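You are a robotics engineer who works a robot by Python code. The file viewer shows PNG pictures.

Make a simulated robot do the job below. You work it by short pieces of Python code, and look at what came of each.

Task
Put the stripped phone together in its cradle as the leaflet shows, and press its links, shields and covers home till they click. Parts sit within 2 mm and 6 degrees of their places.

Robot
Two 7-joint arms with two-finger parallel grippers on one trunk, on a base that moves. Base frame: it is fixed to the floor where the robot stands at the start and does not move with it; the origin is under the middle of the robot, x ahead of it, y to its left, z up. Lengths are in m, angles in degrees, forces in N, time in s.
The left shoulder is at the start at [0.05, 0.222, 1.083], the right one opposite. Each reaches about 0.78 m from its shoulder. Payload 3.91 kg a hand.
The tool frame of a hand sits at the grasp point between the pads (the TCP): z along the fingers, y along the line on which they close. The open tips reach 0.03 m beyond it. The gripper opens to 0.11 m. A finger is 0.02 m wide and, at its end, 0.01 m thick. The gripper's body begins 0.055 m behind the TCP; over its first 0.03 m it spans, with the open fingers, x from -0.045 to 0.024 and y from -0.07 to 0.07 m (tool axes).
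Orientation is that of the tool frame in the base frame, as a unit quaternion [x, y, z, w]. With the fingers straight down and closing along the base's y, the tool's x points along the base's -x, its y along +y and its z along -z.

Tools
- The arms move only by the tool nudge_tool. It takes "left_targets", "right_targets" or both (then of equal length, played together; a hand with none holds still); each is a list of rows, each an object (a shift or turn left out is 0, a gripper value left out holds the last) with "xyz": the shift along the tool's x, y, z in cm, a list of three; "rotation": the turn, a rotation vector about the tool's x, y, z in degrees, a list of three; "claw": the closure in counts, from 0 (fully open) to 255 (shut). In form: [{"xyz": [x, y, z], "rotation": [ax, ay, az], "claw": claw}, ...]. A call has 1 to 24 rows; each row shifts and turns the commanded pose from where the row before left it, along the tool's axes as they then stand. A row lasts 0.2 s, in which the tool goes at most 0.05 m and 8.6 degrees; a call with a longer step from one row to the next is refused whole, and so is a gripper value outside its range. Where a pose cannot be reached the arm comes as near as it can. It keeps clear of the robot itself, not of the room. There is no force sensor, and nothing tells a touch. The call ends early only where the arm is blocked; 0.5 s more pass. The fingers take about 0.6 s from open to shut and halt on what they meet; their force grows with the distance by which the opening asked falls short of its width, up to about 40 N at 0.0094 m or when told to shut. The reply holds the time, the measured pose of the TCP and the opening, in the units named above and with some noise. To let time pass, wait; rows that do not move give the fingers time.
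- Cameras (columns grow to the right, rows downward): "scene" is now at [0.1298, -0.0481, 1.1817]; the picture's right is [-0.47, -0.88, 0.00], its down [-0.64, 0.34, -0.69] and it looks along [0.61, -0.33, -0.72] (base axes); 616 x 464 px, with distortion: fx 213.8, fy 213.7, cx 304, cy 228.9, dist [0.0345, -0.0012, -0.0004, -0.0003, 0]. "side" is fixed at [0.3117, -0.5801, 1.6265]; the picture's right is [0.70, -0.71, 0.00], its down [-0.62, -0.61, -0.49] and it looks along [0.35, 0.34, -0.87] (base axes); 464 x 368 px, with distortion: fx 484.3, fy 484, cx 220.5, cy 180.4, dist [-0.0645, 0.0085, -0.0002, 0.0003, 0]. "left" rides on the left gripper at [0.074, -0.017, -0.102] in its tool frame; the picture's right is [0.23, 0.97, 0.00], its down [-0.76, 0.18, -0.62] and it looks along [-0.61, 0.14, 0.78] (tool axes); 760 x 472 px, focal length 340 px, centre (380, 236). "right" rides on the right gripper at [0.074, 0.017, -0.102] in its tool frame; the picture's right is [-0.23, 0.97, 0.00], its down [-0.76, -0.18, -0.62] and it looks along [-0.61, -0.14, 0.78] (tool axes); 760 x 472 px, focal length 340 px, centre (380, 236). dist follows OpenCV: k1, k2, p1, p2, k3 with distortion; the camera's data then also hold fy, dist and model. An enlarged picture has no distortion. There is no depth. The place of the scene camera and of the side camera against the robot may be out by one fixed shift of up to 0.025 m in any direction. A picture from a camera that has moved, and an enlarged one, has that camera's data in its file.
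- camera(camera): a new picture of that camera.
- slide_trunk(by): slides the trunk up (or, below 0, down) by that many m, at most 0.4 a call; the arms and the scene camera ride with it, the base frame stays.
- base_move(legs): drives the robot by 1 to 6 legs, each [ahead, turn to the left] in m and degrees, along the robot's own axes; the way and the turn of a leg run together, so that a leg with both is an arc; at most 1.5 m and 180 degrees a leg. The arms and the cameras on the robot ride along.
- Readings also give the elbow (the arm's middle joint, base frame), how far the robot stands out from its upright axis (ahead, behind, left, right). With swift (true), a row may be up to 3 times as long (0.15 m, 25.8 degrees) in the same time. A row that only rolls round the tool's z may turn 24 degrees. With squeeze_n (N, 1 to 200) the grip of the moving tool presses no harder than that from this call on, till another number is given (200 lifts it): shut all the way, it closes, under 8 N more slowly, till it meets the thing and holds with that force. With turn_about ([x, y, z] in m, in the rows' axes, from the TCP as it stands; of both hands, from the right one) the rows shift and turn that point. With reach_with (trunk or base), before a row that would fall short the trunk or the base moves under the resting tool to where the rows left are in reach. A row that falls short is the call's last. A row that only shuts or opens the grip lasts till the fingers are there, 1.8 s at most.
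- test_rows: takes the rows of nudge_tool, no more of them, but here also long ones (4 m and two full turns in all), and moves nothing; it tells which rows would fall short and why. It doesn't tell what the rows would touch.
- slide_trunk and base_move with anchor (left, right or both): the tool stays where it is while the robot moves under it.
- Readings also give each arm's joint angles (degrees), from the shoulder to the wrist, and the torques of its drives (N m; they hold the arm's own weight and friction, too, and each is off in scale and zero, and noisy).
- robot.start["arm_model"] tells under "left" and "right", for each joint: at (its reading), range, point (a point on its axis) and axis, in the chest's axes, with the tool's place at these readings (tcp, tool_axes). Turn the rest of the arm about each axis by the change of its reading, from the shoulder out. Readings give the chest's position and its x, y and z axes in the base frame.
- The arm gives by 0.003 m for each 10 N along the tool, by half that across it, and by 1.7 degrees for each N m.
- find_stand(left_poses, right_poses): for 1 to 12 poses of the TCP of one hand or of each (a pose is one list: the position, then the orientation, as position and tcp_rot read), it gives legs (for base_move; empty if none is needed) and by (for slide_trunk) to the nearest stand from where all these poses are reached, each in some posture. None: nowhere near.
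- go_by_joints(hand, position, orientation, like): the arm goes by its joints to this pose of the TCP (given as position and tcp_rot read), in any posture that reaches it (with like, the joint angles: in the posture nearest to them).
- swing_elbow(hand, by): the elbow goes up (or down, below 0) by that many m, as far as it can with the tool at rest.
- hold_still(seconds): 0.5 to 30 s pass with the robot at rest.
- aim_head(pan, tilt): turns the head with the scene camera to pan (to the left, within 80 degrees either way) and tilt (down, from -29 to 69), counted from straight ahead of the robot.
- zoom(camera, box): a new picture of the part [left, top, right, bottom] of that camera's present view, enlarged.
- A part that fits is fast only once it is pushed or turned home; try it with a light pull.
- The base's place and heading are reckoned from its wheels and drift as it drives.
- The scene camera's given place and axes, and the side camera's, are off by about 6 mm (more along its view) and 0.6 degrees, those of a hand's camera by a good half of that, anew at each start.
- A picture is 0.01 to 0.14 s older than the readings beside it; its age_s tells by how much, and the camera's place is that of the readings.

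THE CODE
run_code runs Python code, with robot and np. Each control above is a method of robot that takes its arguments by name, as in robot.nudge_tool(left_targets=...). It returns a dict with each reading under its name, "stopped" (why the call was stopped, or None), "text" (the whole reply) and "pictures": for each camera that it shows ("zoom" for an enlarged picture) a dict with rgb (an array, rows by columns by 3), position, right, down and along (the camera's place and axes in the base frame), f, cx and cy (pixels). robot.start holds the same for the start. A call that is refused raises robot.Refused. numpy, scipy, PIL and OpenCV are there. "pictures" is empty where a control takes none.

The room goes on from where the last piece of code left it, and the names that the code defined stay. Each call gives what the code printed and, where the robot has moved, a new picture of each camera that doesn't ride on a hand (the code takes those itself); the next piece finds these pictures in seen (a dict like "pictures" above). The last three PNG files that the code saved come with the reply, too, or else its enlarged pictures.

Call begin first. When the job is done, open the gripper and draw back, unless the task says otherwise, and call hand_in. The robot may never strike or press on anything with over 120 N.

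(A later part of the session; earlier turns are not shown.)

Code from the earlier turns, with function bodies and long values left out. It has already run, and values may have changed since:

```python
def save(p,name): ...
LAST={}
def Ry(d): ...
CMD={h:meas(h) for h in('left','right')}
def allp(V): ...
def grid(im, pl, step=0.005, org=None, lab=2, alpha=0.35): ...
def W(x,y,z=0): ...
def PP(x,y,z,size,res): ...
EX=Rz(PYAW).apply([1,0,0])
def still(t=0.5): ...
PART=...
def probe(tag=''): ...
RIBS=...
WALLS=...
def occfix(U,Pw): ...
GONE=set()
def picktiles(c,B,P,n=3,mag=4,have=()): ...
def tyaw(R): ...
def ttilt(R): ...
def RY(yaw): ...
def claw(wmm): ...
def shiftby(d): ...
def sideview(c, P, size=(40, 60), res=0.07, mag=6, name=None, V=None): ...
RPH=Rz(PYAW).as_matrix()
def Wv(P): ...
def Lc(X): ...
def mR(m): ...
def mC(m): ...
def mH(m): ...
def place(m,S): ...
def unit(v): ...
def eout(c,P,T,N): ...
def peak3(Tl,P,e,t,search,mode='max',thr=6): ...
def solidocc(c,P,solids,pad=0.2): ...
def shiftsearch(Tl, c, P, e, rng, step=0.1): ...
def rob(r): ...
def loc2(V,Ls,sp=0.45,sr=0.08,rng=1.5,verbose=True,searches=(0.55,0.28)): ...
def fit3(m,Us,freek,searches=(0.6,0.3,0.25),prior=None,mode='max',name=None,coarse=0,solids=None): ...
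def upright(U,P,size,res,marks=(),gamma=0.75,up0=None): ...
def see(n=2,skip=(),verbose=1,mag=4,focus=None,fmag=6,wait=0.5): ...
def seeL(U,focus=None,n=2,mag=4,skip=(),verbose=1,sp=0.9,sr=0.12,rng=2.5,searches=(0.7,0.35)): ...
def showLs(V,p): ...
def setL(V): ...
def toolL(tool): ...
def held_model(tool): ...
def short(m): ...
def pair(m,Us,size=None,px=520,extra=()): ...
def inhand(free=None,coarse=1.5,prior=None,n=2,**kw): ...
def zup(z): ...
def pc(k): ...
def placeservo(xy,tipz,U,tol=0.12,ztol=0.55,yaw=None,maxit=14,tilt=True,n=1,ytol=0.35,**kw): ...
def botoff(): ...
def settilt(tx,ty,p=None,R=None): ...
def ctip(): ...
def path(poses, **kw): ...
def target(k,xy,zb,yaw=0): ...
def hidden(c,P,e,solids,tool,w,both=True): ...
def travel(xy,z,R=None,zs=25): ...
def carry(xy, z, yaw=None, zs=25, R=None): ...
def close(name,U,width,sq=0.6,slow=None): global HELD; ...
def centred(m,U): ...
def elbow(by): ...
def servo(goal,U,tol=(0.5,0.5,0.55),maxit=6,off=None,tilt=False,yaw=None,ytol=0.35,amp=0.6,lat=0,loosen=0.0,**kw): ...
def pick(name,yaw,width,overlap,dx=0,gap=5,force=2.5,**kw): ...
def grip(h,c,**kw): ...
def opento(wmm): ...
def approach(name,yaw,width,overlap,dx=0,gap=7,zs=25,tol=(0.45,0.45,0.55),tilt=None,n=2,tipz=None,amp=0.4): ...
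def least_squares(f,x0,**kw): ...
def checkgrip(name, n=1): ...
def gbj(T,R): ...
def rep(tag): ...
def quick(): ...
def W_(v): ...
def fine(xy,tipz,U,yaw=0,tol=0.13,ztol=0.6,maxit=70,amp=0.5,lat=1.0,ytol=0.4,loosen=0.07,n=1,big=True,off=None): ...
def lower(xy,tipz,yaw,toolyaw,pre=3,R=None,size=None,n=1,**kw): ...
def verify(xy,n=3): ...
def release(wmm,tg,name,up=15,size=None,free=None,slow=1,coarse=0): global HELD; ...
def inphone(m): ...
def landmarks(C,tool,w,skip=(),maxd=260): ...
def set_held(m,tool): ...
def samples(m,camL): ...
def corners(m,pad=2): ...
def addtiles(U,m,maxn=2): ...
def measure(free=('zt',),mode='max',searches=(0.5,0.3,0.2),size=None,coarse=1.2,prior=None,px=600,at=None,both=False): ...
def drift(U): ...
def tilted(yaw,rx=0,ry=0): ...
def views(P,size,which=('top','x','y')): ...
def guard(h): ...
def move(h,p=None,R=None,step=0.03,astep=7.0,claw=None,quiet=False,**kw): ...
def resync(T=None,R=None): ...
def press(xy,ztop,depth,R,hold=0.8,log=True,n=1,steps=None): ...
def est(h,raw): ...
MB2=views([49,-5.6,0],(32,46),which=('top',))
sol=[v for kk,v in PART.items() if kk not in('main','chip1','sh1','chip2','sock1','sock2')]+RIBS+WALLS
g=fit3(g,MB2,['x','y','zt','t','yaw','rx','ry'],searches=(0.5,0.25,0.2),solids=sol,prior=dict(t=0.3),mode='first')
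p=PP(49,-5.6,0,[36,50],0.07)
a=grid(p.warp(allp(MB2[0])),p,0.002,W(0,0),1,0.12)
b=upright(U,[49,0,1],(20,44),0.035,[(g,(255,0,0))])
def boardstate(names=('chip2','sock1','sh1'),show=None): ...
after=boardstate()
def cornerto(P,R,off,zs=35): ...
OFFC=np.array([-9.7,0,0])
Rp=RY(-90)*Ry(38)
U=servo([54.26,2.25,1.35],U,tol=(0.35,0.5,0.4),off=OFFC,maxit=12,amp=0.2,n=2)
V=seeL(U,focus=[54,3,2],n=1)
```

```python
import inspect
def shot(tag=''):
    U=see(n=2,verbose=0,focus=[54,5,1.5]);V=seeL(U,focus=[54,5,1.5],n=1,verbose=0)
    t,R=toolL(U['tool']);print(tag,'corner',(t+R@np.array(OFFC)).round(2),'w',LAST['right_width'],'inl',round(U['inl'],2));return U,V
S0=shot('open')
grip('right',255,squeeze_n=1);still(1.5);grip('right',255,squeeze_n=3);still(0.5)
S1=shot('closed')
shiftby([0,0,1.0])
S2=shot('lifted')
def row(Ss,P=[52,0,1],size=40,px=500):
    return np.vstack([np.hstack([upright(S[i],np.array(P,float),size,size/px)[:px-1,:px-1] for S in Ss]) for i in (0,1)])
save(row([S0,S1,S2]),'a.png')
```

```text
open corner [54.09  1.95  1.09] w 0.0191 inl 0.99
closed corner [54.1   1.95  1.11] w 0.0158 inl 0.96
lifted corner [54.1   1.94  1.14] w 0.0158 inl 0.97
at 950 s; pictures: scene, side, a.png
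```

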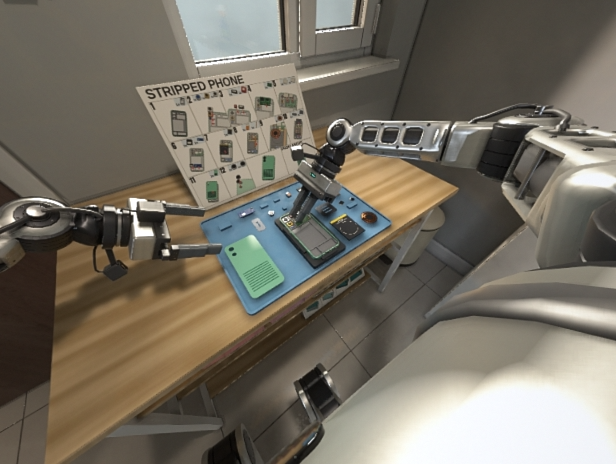

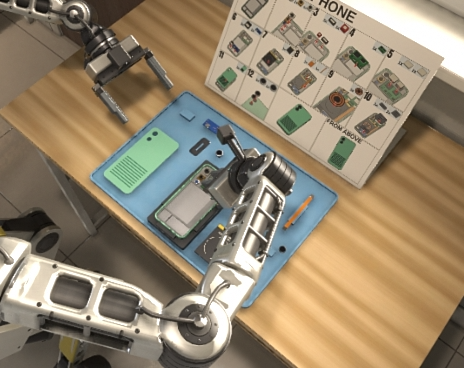

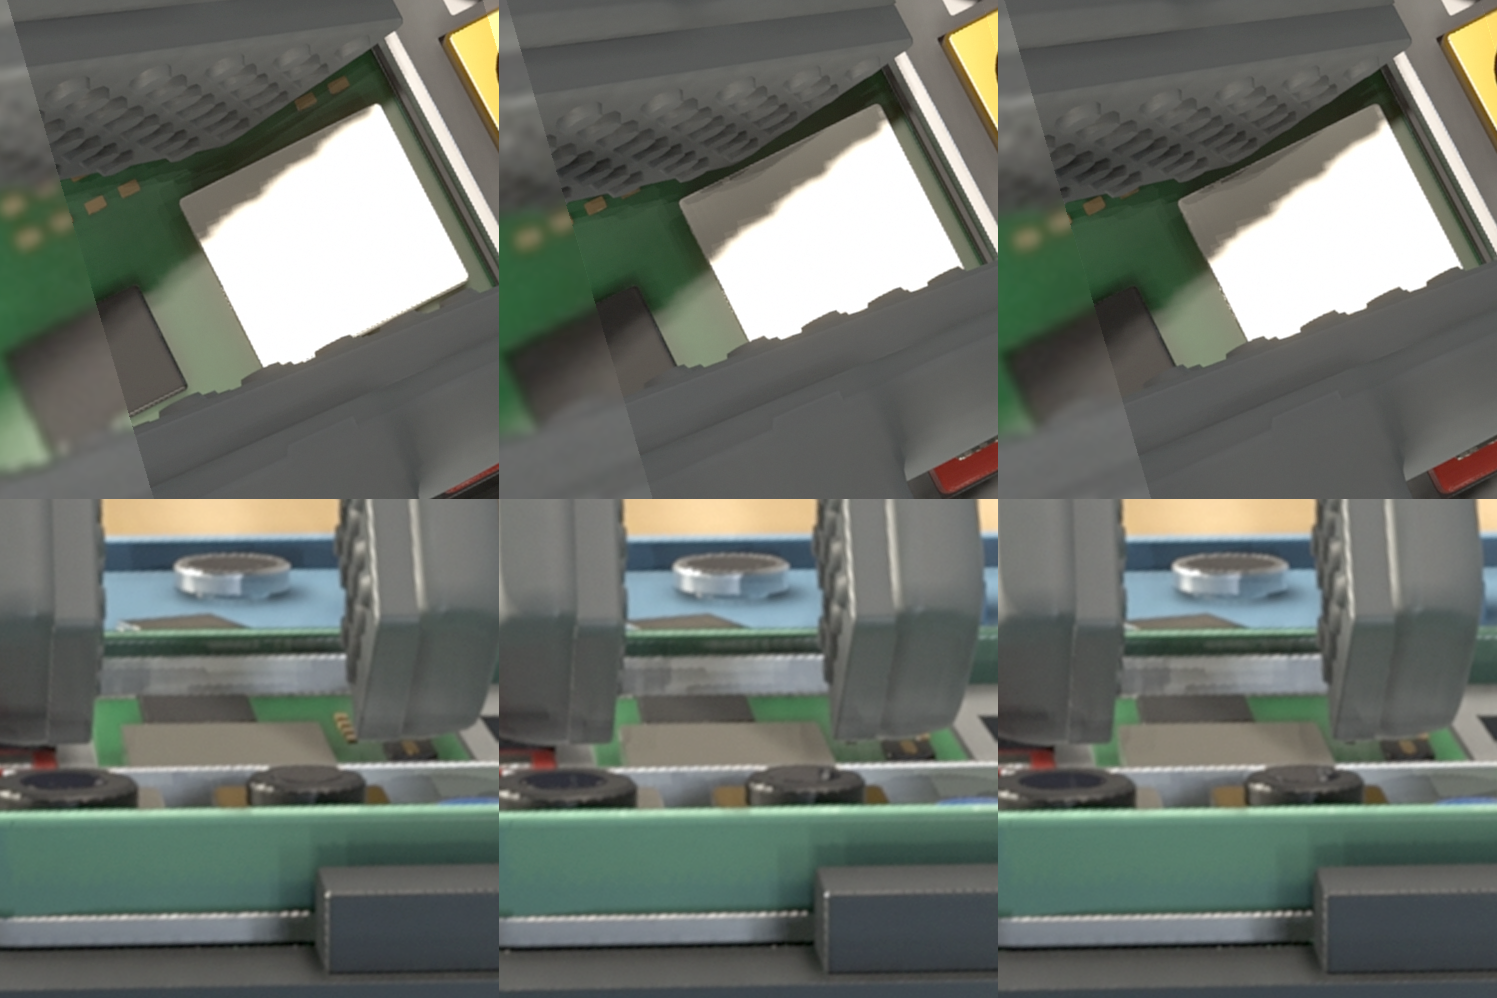

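```python
tq=np.array(LAST['right_joint torques']);print(tq,LAST['right_position'])
shiftby([0,0,1.0])
S3=shot('lifted2');print(LAST['right_joint torques'],LAST['right_position'])
save(row([S1,S2,S3]),'a.png')
```

```text
[10.02  3.4   5.57  0.64  0.38  0.27  0.03] [0.6201, -0.2587, 0.8028]
lifted2 corner [54.06  2.04  2.49] w 0.0158 inl 0.96
[10.09, 3.51, 5.64, 0.57, 0.39, 0.28, 0.02] [0.6199, -0.2569, 0.8034]
at 951 s; pictures: scene, side, a.png
```

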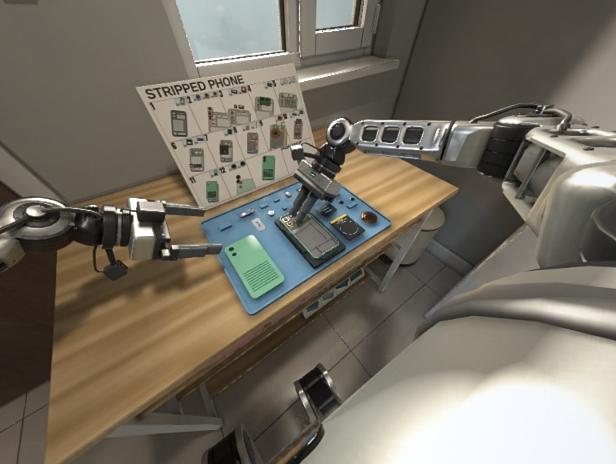

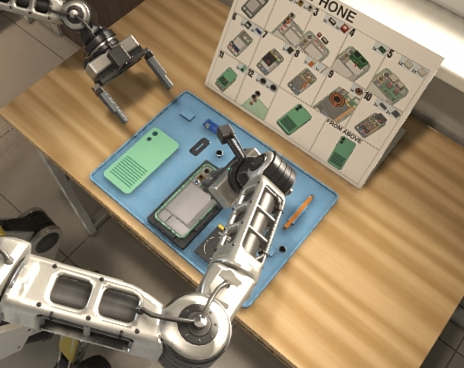

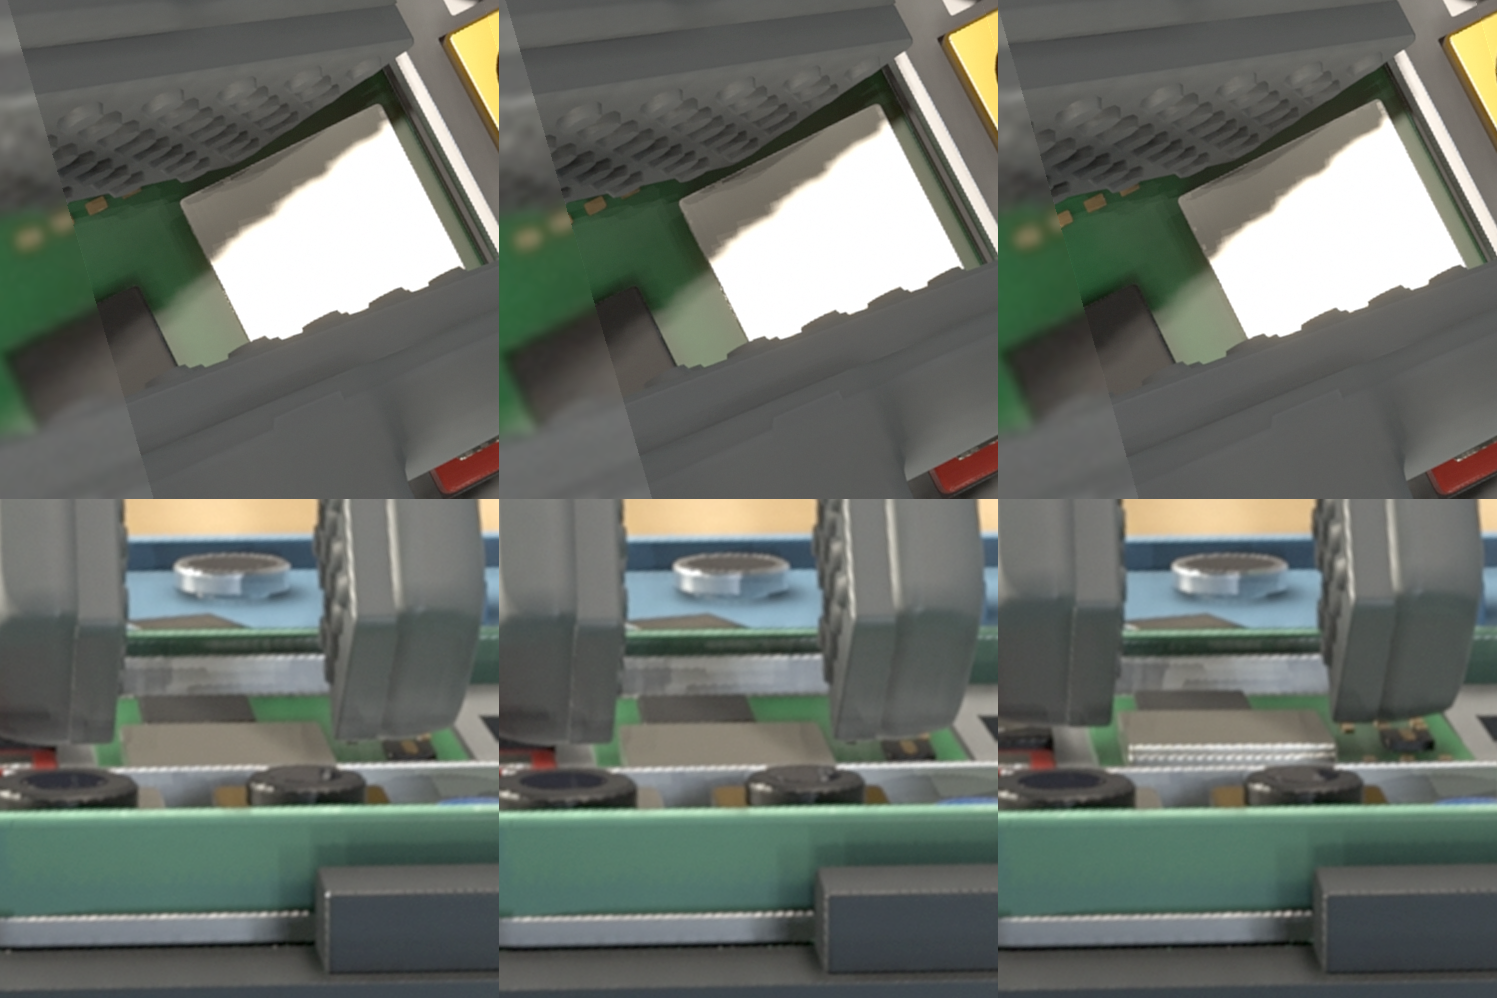

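```python
shiftby([0,0,-1.0]);S4=shot('down1')
shiftby([0,0,-1.0]);S5=shot('down2')
grip('right',claw(20),squeeze_n=1);still(1.0)
S6=shot('open')
save(row([S4,S5,S6]),'b.png')
shiftby([0,0,15]);zup(40)
st=boardstate(('chip2','sock1','sock2','sh1'))
```

```text
down1 corner [54.05  1.99  1.43] w 0.0158 inl 0.96
down2 corner [54.06  2.03  1.47] w 0.0158 inl 0.98
open corner [54.28  2.43  1.07] w 0.0198 inl 0.98
right loc n 293 inl 0.91 corr [-0.25  0.04  0.52  0.02 -0.   -0.14] sd [0.04 0.05 0.08] 
 tip [ 71.22 -17.93  35.96] cmd [ 71.  -17.6  35. ] yaw -0.35 tilt [-23.46   0.23] w 0.1099
left loc n 375 inl 0.96 corr [ 0.25 -0.58  1.58  0.02 -0.05 -0.07] sd [0.28 0.35 0.23] 
  chip2 x=55.28 y=-15.26 zt=1.33 yaw=-0.07 rx=0.00 ry=0.00 zb=0.13 n[18] inl[18] sd[0.04, 0.04, 0.54]
  sock1 x=39.28 y=0.69 zt=1.07 yaw=0.19 rx=0.00 ry=0.00 zb=0.15 n[16] inl[16] sd[0.05, 0.04, 1.32]
  sock2 x=39.32 y=-23.73 zt=1.04 yaw=-0.27 rx=0.00 ry=0.00 zb=0.20 n[16] inl[16] sd[0.05, 0.05, 1.3]
  sh1 x=54.20 y=5.72 zt=2.55 yaw=0.15 rx=0.00 ry=0.00 zb=0.10 n[30] inl[22] sd[0.04, 0.04, 0.37]
at 962 s; pictures: scene, side, b.png, a.png
```

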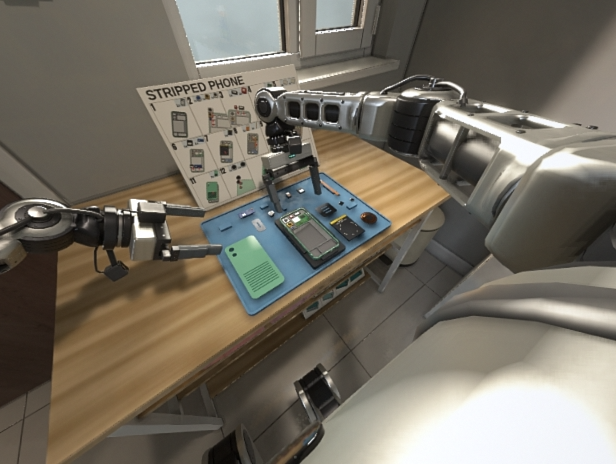

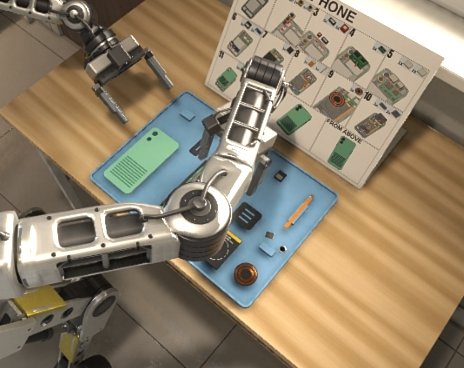

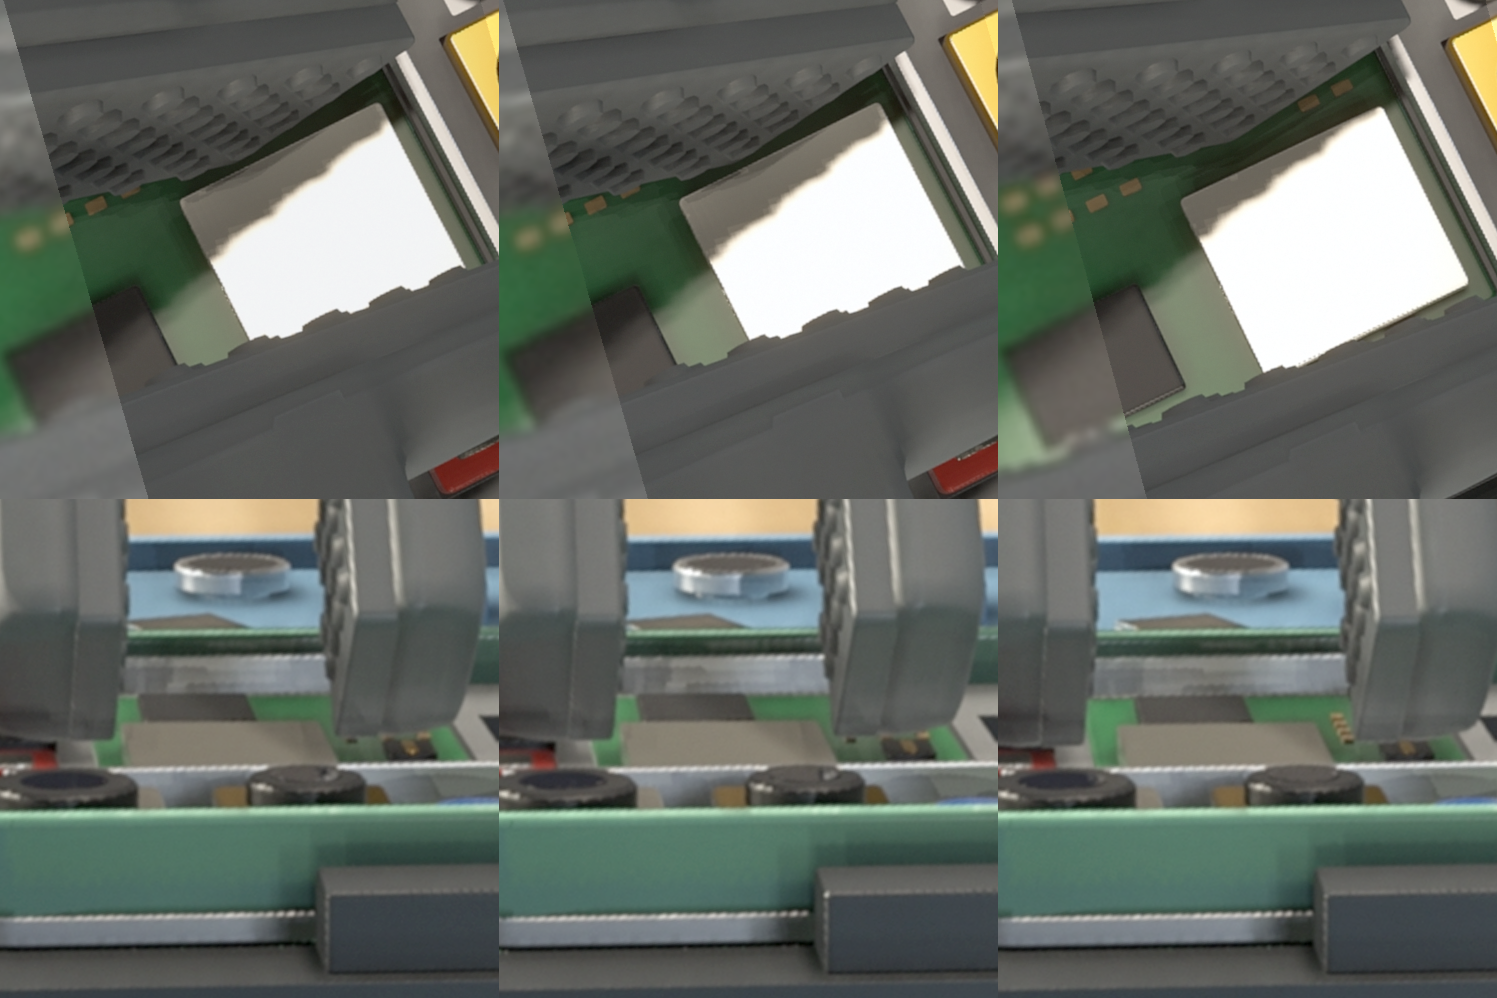

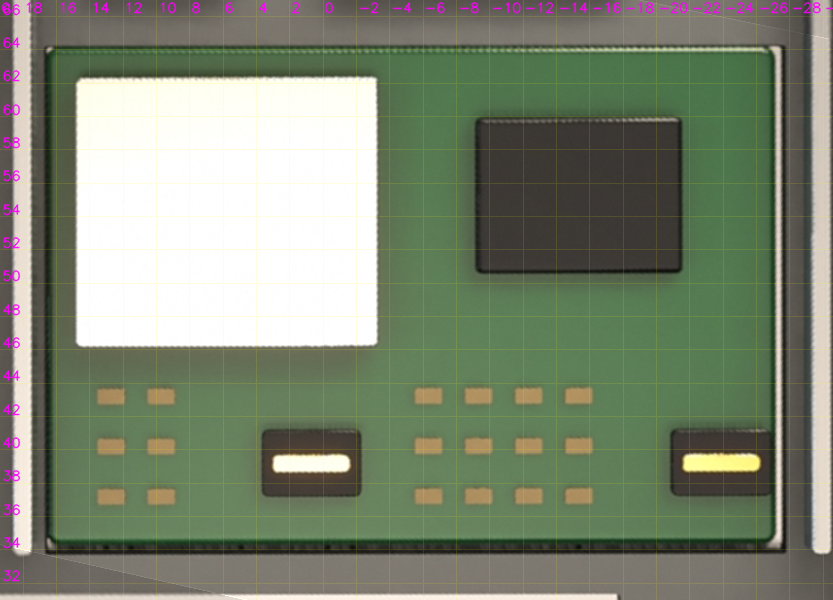

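```python
for k in ('chip2','sock1','sock2','sh1'):
    PART[k].update(x=st[k]['x'],y=st[k]['y'])
PART['main'].update(x=49.28,y=-5.32)
print([k for k in PART if k not in GONE])
GONE.add('sh2')
Us=views([48.2,-147,-14.45],(18,18),which=('top','x','y'))
f=fit3(PART['sh2'],Us,['x','y','zt','yaw'],name='sh2',searches=(0.9,0.4,0.25));print(short(f))
save(pair(f,Us,px=400),'a.png')
```

```text
['cam1', 'gold', 'red', 'ear', 'spk', 'sh2', 'link', 'sub', 'cov2', 'cov1', 'bat', 'back', 'flex', 'blue', 'ringA', 'ringB', 'coil', 'chip2', 'sock1', 'sock2']
right loc n 210 inl 0.88 corr [0.03 0.97 0.04 0.02 0.07 0.13] sd [0.07 0.06 0.13] 
 tip [  71.01 -156.69   36.83] cmd [  70.2 -159.    35. ] yaw -0.22 tilt [-23.54   0.19] w 0.1099
right loc n 235 inl 0.87 corr [-0.02  0.47 -0.25  0.05 -0.05 -0.1 ] sd [0.08 0.05 0.11] 
 tip [  53.74 -146.47   35.51] cmd [  53.2 -147.    35. ] yaw -0.26 tilt [-0.    0.05] w 0.1099
right loc n 91 inl 0.91 corr [0.38 0.79 0.87 0.02 0.   0.05] sd [0.07 0.08 0.16] 
 tip [  48.49 -151.97   36.16] cmd [  48.2 -152.    35. ] yaw -89.96 tilt [-0.1   0.03] w 0.1099
left loc n 370 inl 0.97 corr [ 0.15 -0.8   1.44  0.02 -0.05 -0.05] sd [0.19 0.23 0.16] 
x=47.29 y=-148.18 zt=-14.64 yaw=21.76 zb=-17.04 n[21, 16, 20, 9] inl[21, 7, 18, 8] sd[0.03, 0.03, 0.05, 0.31]
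at 969 s; pictures: scene, side, a.png
```

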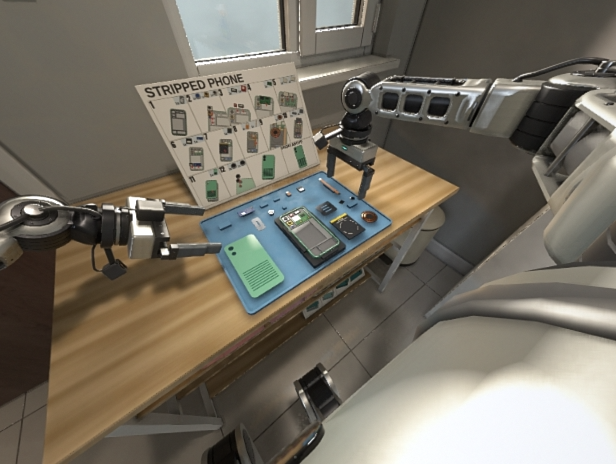

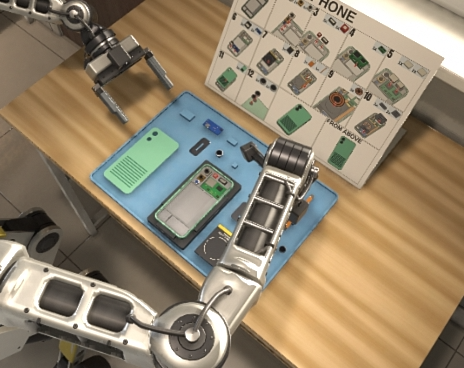

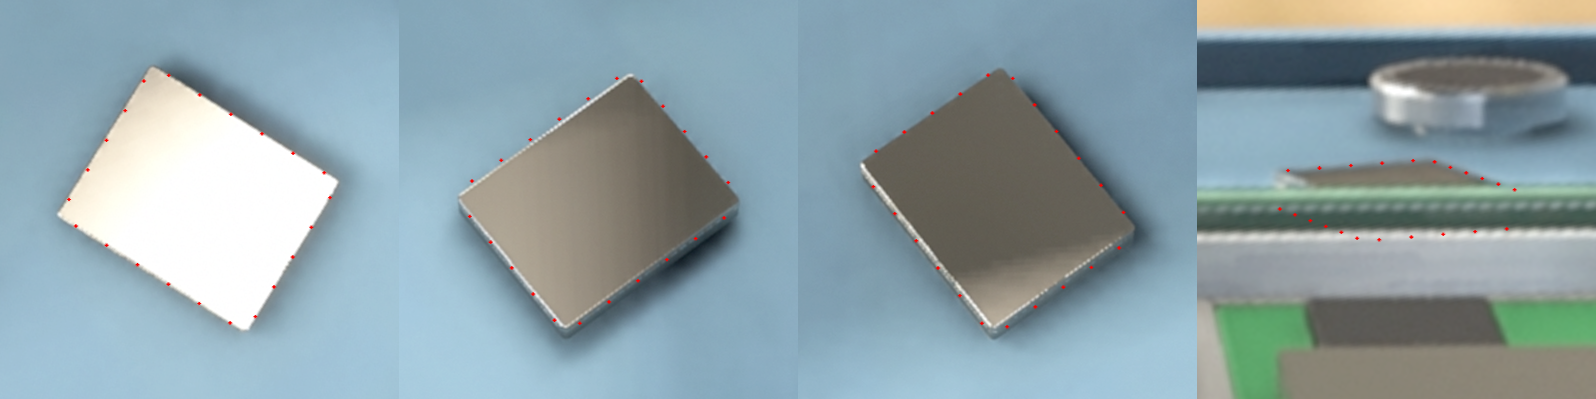

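```python
PART['sh2'].update(x=f['x'],y=f['y'],yaw=f['yaw'],zt=-14.5)
p=PP(40,-155,-12,[90,90],0.12);save(grid(p.warp(allp(Us[0])),p,0.005,W(0,0),2,0.2),'a.png')
```

```text
at 969 s; pictures: a.png
```

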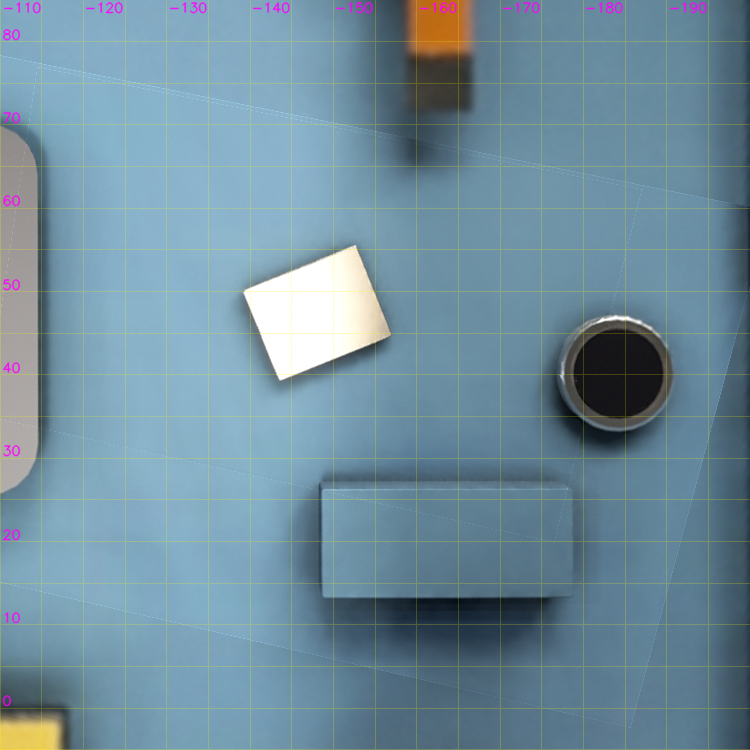

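```python
GONE.discard('sh2')
m0=dict(PART['sh2']);yw=-90+m0['yaw'];ax=np.array([np.cos(np.radians(m0['yaw'])),np.sin(np.radians(m0['yaw']))])
xy=np.array([m0['x'],m0['y']])+ax*0.4
opento(11.75+3.3);print(LAST['right_width'])
travel(xy,0,RY(yw));U=see(n=2)
U=servo([*xy,-6],U,tol=(0.5,0.5,0.8),yaw=yw,n=2)
U=servo([*xy,-12.5],U,tol=(0.4,0.4,0.8),yaw=yw,n=2,maxit=10)
V=seeL(U,n=1)
save(pair(m0,[U,V],size=45,px=700),'a.png')
```

```text
0.0152
right loc n 79 inl 1.00 corr [-0.49  0.73  0.45  0.04  0.02 -0.06] sd [0.06 0.07 0.14] 
 tip [  46.69 -147.7     1.33] cmd [  47.66 -148.03    0.  ] yaw -68.32 tilt [-0.04  0.01] w 0.0152
  servo 1 ok err [-0.39 -0.45  0.21] yawerr 0.07 tip [  48.05 -147.58   -6.21] tilt [-0.  0.] n 84 inl 1.00 sd [0.06 0.07 0.14] 
  servo 4 ok err [ 0.03  0.14 -0.36] yawerr 0.11 tip [  47.63 -148.17  -12.14] tilt [-0.1 -0. ] n 77 inl 0.97 sd [0.05 0.07 0.14] 
left loc n 371 inl 0.95 corr [ 0.22 -0.91  1.46  0.02 -0.06 -0.07] sd [0.19 0.23 0.17]
at 978 s; pictures: scene, side, a.png
```

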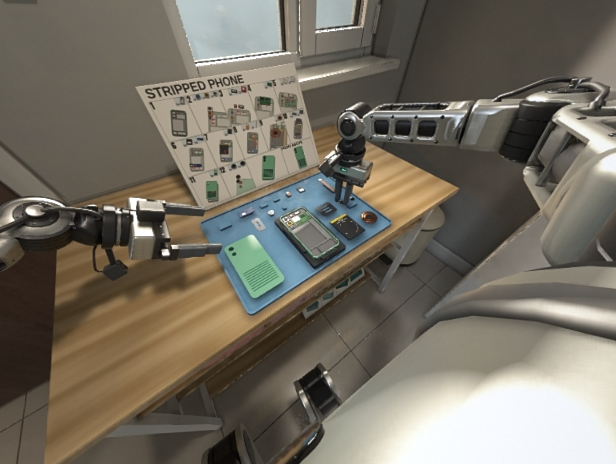

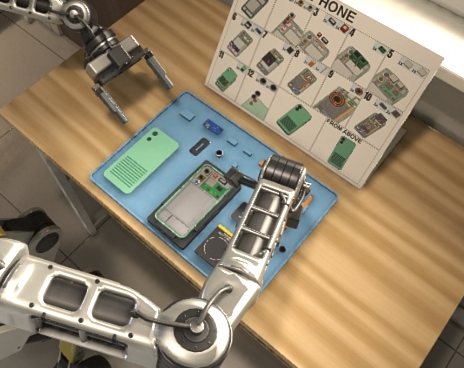

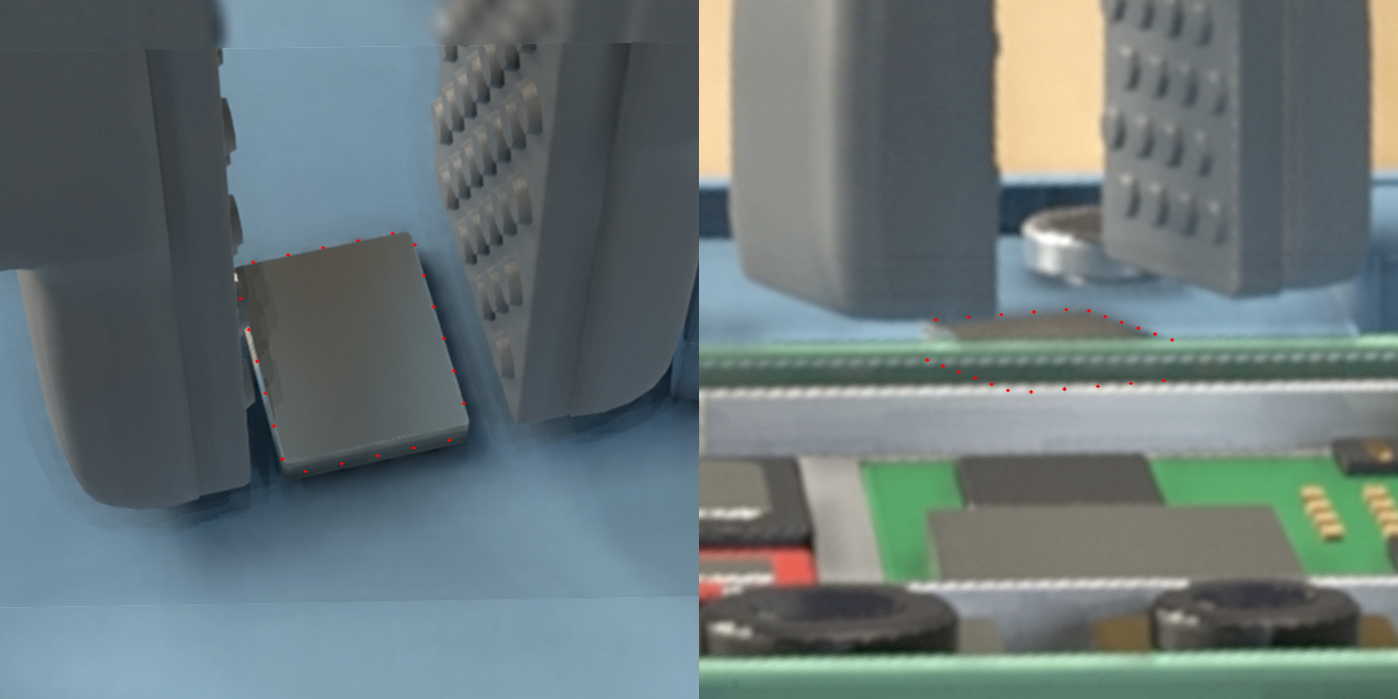

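```python
path([(ctip()+[0,0,-4],CMD['right'][1],2)]);U=see(n=2)
if abs(U['tip'][2]+16.15)>0.5 or np.abs(U['tip'][:2]-xy).max()>0.5: print('off');
else:
    close('sh2',U,11.75,slow=1);grip('right',255,squeeze_n=2.5);still(0.5)
    U,f=checkgrip('sh2',n=2)
    save(pair(f,[U],size=30,px=600),'a.png')
```

```text
right loc n 76 inl 1.00 corr [ 0.5   0.76  0.53  0.03 -0.05 -0.02] sd [0.06 0.07 0.14] 
 tip [  47.73 -148.17  -16.12] cmd [  47.66 -148.03  -17.  ] yaw -68.32 tilt [ 0.   -0.02] w 0.0152
off at grip [ 0.16 -0.   -0.42] w 0.0023
grip check: tip z -16.20 rise 0.00 sticks out 0.78 no edges w 0.0023
at 984 s; pictures: scene, side, a.png
```

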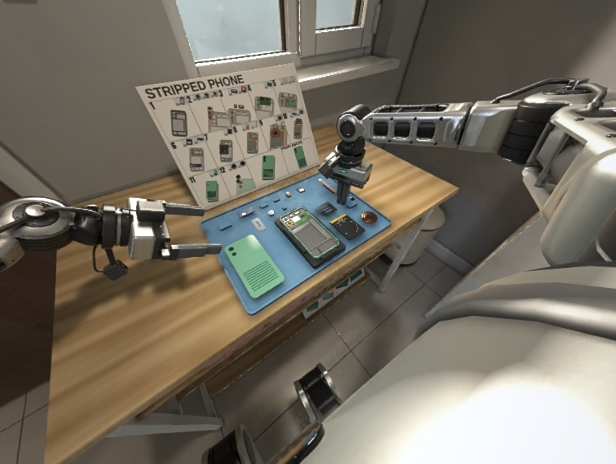

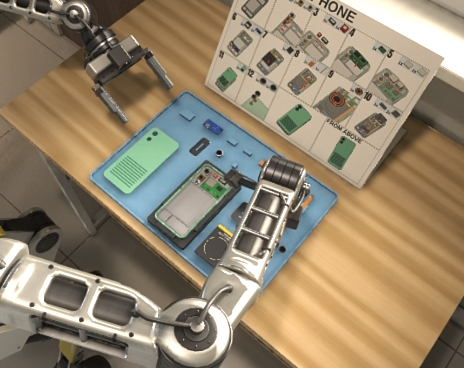

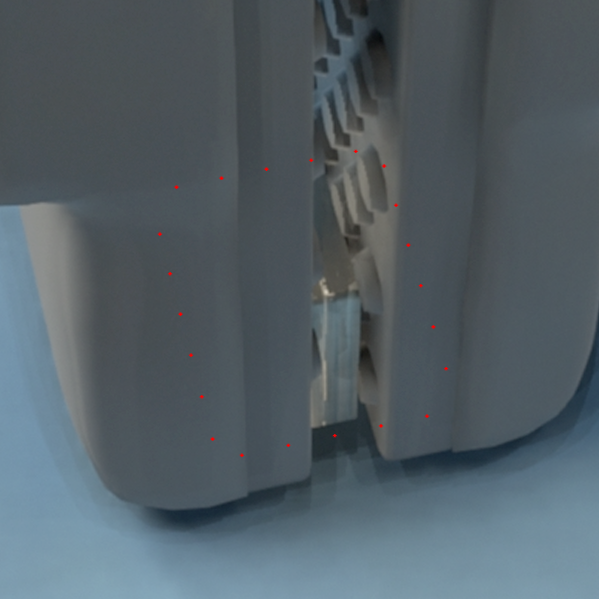

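```python
HELD=None;GONE.add('sh2');PART['sh2_old']=PART.pop('sh2');SH2=PART.pop('sh2_old')
zup(-8)
U=see(n=2);t,R=toolL(U['tool'])
a=upright(U,t+[0,0,5],24,24/700)[:699,:699]
travel((47.5,-148),18,RY(-90))
U=see(n=2);V=seeL(U,n=1);t,R=toolL(U['tool'])
save(np.hstack([a,upright(U,t+[0,0,5],24,24/700)[:699,:699],upright(V,t+[0,0,5],24,24/700)[:699,:699]]),'a.png');print(LAST['right_width'])
```

```text
right loc n 70 inl 0.99 corr [ 0.15  0.33 -0.    0.02 -0.02 -0.02] sd [0.07 0.08 0.17] 
 tip [  47.62 -148.1    -6.87] cmd [  47.66 -148.03   -8.  ] yaw -68.35 tilt [-0.05 -0.01] w 0.0023
right loc n 81 inl 1.00 corr [ 0.43  0.35  0.57 -0.01  0.07  0.02] sd [0.07 0.08 0.17] 
 tip [  48.03 -147.92   18.67] cmd [  47.5 -148.    18. ] yaw -89.85 tilt [-0.15 -0.02] w 0.0023
left loc n 337 inl 0.94 corr [ 0.23 -0.82  1.57  0.03 -0.08 -0.07] sd [0.19 0.24 0.18] 
0.0023
at 988 s; pictures: scene, side
```

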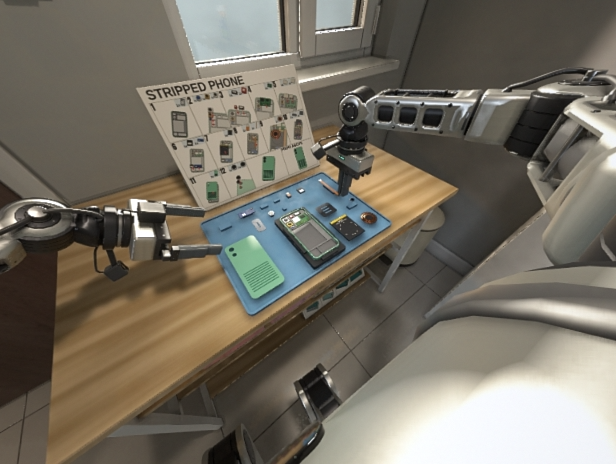

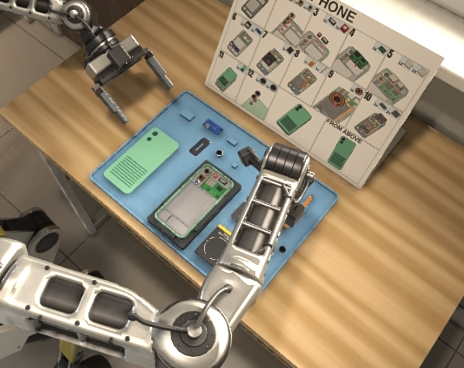

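```python
save(np.hstack([upright(U,t+[0,0,5],22,22/700)[:699,:699],upright(V,t+[0,0,5],22,22/700)[:699,:699]]),'a.png');save(a,'b.png')
```

```text
at 988 s; pictures: a.png, b.png
```

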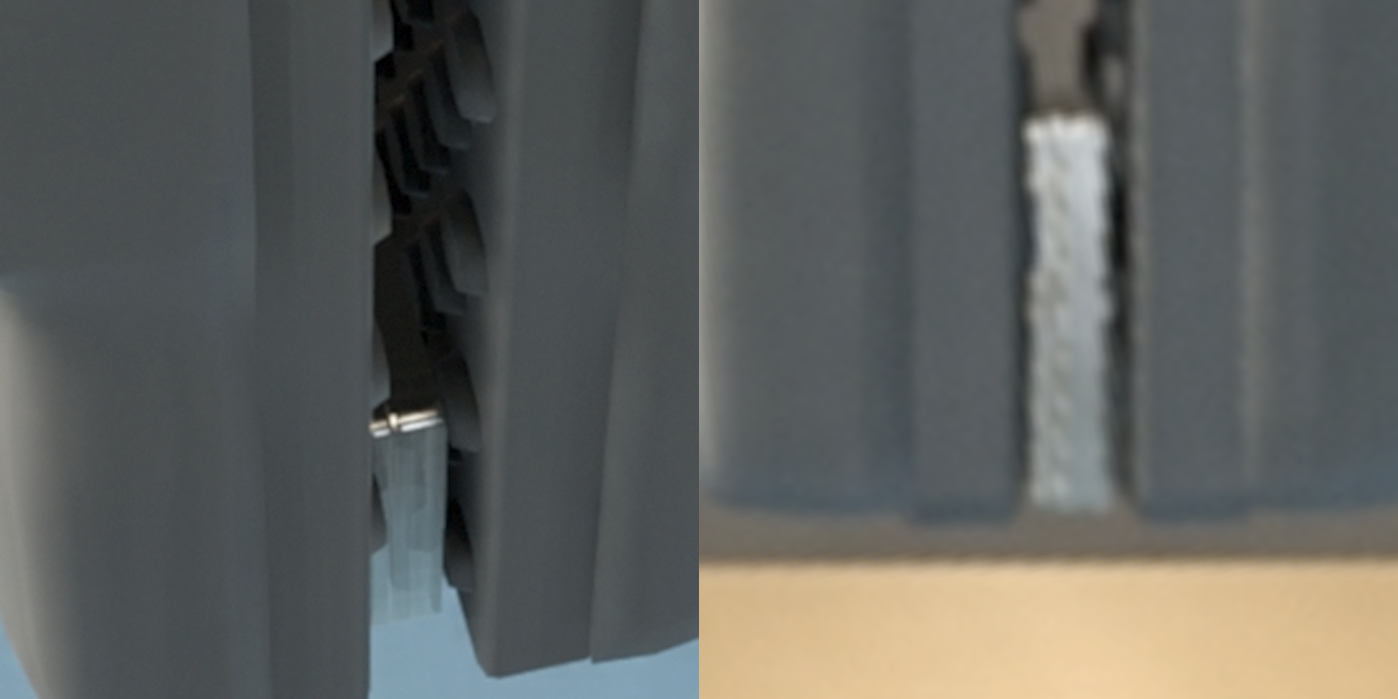

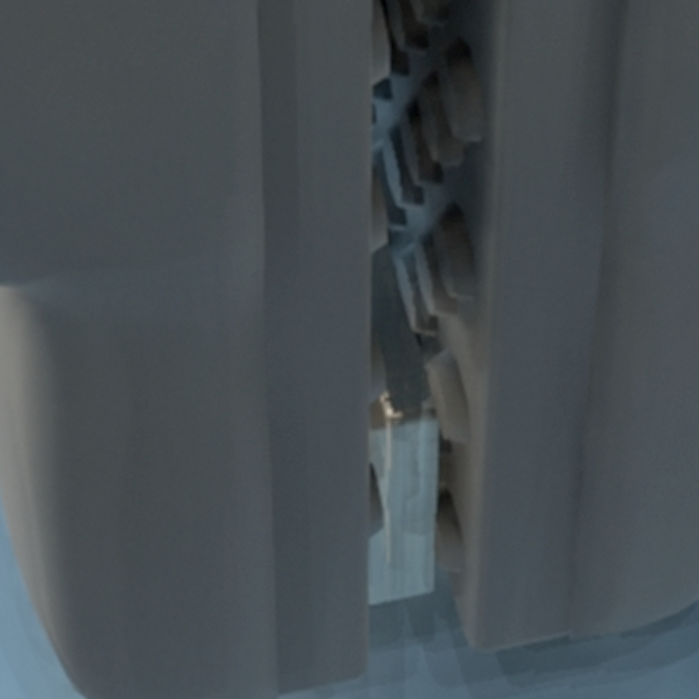

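```python
travel((112,-105),-8,RY(-90));U=see(n=2)
U=servo([112,-105,-14],U,tol=(1.5,1.5,0.7),n=2)
dz=round(-16.3-U['tip'][2]);path([(ctip()+[0,0,dz],CMD['right'][1],2)]);U=see(n=2)
grip('right',claw(5.8),squeeze_n=1);still(1.0)
U=see(n=2);V=seeL(U,n=1);t,R=toolL(U['tool'])
save(np.hstack([upright(U,t+[0,0,5],26,26/700)[:699,:699],upright(V,t+[0,0,5],26,26/700)[:699,:699]]),'a.png');print(LAST['right_width'])
```

```text
right loc n 119 inl 0.88 corr [-0.64 -0.36  0.09  0.08  0.01  0.02] sd [0.1  0.05 0.13] 
 tip [ 111.16 -105.32   -7.18] cmd [ 112. -105.   -8.] yaw -89.90 tilt [ 0.01 -0.03] w 0.0023
  servo 3 ok err [-0.1   0.62  0.32] yawerr 0.00 tip [ 112.1  -105.62  -14.32] tilt [ 0.1 -0. ] n 119 inl 0.87 sd [0.1  0.05 0.13] 
right loc n 118 inl 0.86 corr [-0.42 -0.11  0.21  0.12  0.    0.05] sd [0.1  0.06 0.13] 
 tip [ 112.1  -105.72  -16.83] cmd [ 112. -105.  -17.] yaw -89.86 tilt [ 0.   -0.05] w 0.0023
right loc n 119 inl 0.87 corr [-0.4  -0.12  0.24  0.12  0.01  0.05] sd [0.1  0.06 0.13] 
 tip [ 112.13 -105.69  -16.81] cmd [ 112. -105.  -17.] yaw -89.85 tilt [ 0.   -0.05] w 0.0048
left loc n 395 inl 0.87 corr [-0.5  -1.27  1.05 -0.04 -0.05  0.05] sd [0.27 0.18 0.17] 
0.0048
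at 1000 s; pictures: scene, side, a.png
```

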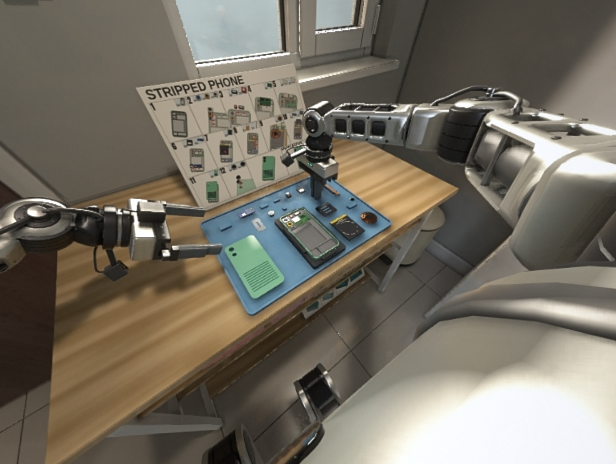

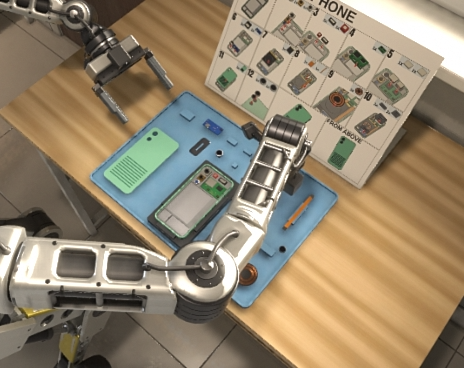

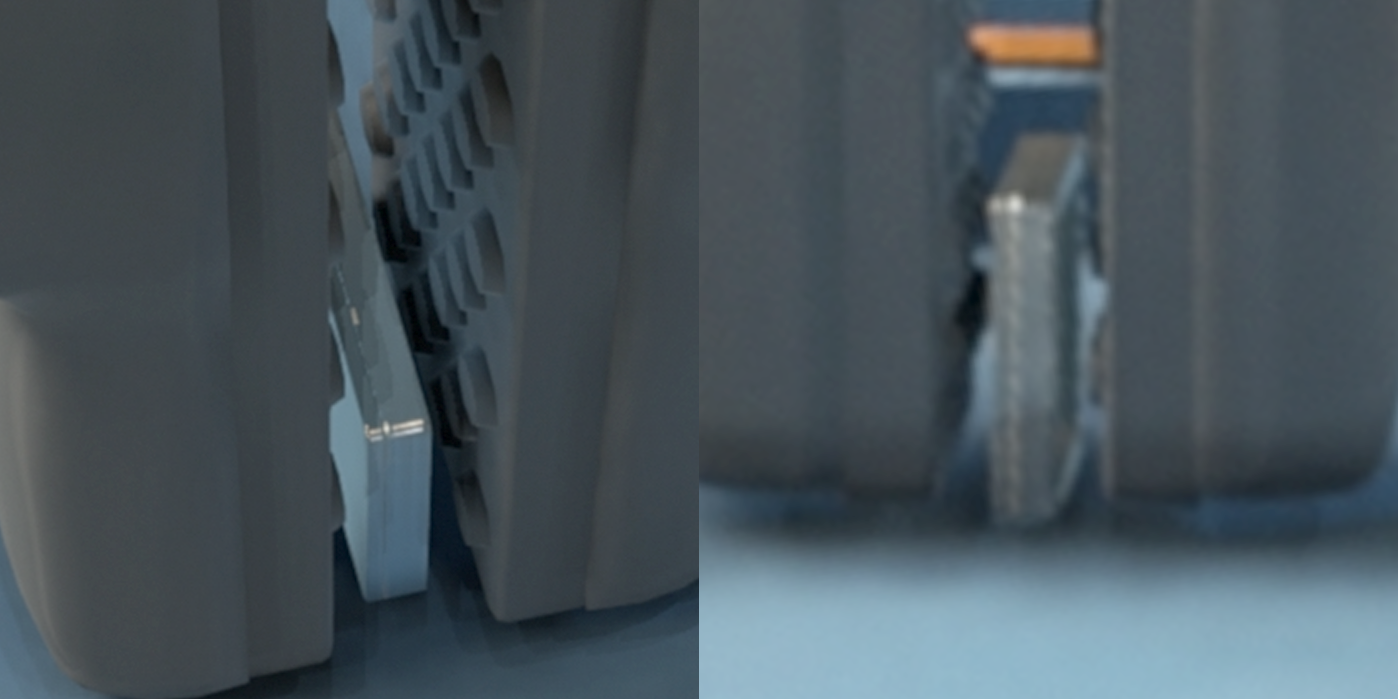

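```python
path([(ctip()+[0,0,6],CMD['right'][1],3)]);U=see(n=1)
path([(ctip()+[-3,0,0],CMD['right'][1],5)])
U=see(n=2);V=seeL(U,n=1);t,R=toolL(U['tool'])
save(np.hstack([upright(U,t+[0,0,0],26,26/700)[:699,:699],upright(V,t+[0,0,0],26,26/700)[:699,:699]]),'a.png');print(LAST['right_width'])
```

```text
right loc n 73 inl 0.99 corr [ 0.03  1.01  0.24  0.08  0.01 -0.08] sd [0.2  0.06 0.3 ] 
 tip [ 111.65 -105.64   -9.34] cmd [ 112. -105.  -11.] yaw -89.94 tilt [ 0.03 -0.1 ] w 0.0048
right loc n 116 inl 0.85 corr [-0.29 -0.04  0.83  0.04  0.01  0.02] sd [0.1  0.05 0.13] 
 tip [ 109.17 -105.28  -10.18] cmd [ 109. -105.  -11.] yaw -89.89 tilt [ 0.   -0.07] w 0.0048
left loc n 397 inl 0.86 corr [-0.5  -1.28  1.05 -0.04 -0.05  0.05] sd [0.27 0.18 0.17] 
0.0048
at 1003 s; pictures: scene, side, a.png
```

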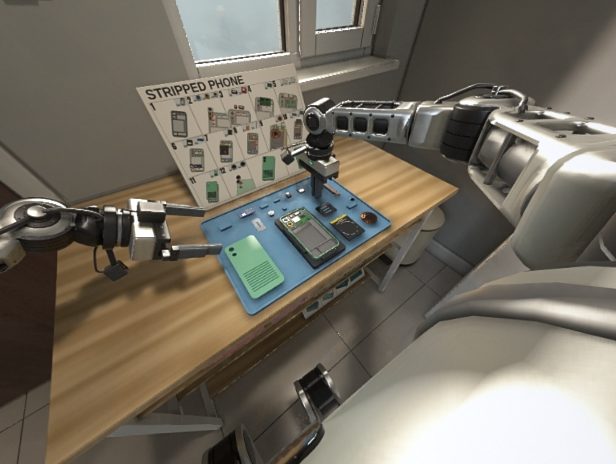

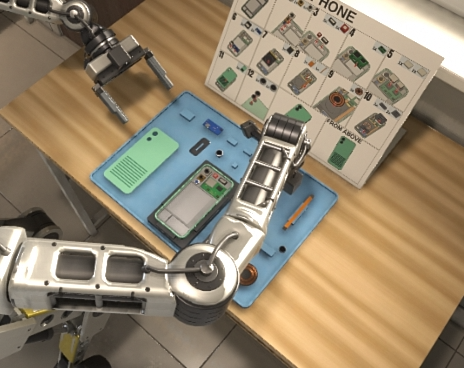

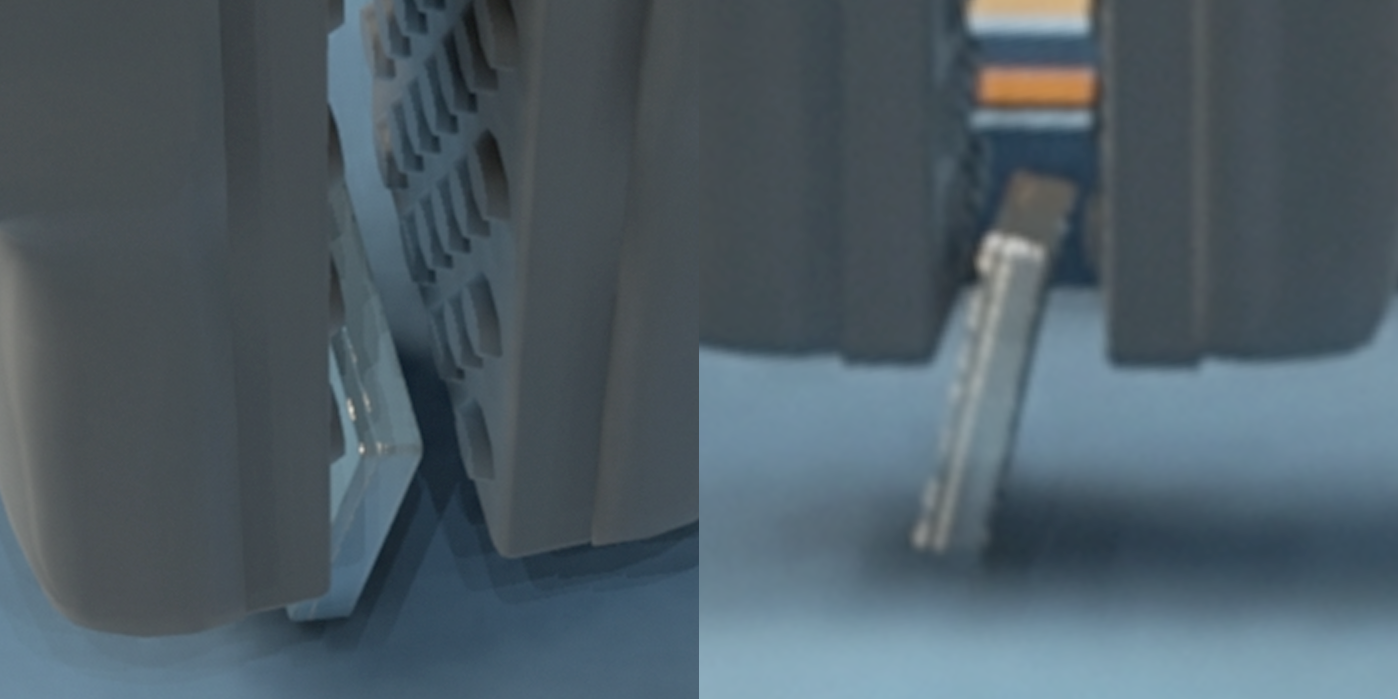

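```python
path([(ctip()+[-2,0,0],CMD['right'][1],4)])
U=see(n=2);V=seeL(U,n=1);t,R=toolL(U['tool']);a=upright(V,t+[0,0,0],26,26/500)[:499,:499]
path([(ctip()+[-3,0,0],CMD['right'][1],6)])
U=see(n=2);V=seeL(U,n=1);t,R=toolL(U['tool']);b=upright(V,t+[0,0,0],26,26/500)[:499,:499]
save(np.hstack([a,b]),'a.png')
```

```text
right loc n 114 inl 0.89 corr [-0.97 -0.51 -0.2   0.05  0.03 -0.01] sd [0.1  0.05 0.13] 
 tip [ 106.99 -105.06  -10.89] cmd [ 107. -105.  -11.] yaw -89.89 tilt [-0.01 -0.06] w 0.0048
left loc n 397 inl 0.87 corr [-0.52 -1.23  1.07 -0.04 -0.05  0.05] sd [0.27 0.18 0.17] 
right loc n 115 inl 0.89 corr [-0.25  0.05 -0.16  0.07 -0.   -0.01] sd [0.1  0.05 0.12] 
 tip [ 104.25 -105.57  -10.63] cmd [ 104. -105.  -11.] yaw -89.90 tilt [-0.01 -0.05] w 0.0048
left loc n 395 inl 0.87 corr [-0.43 -1.27  1.   -0.03 -0.04  0.04] sd [0.27 0.19 0.17]
at 1006 s; pictures: scene, side, a.png
```

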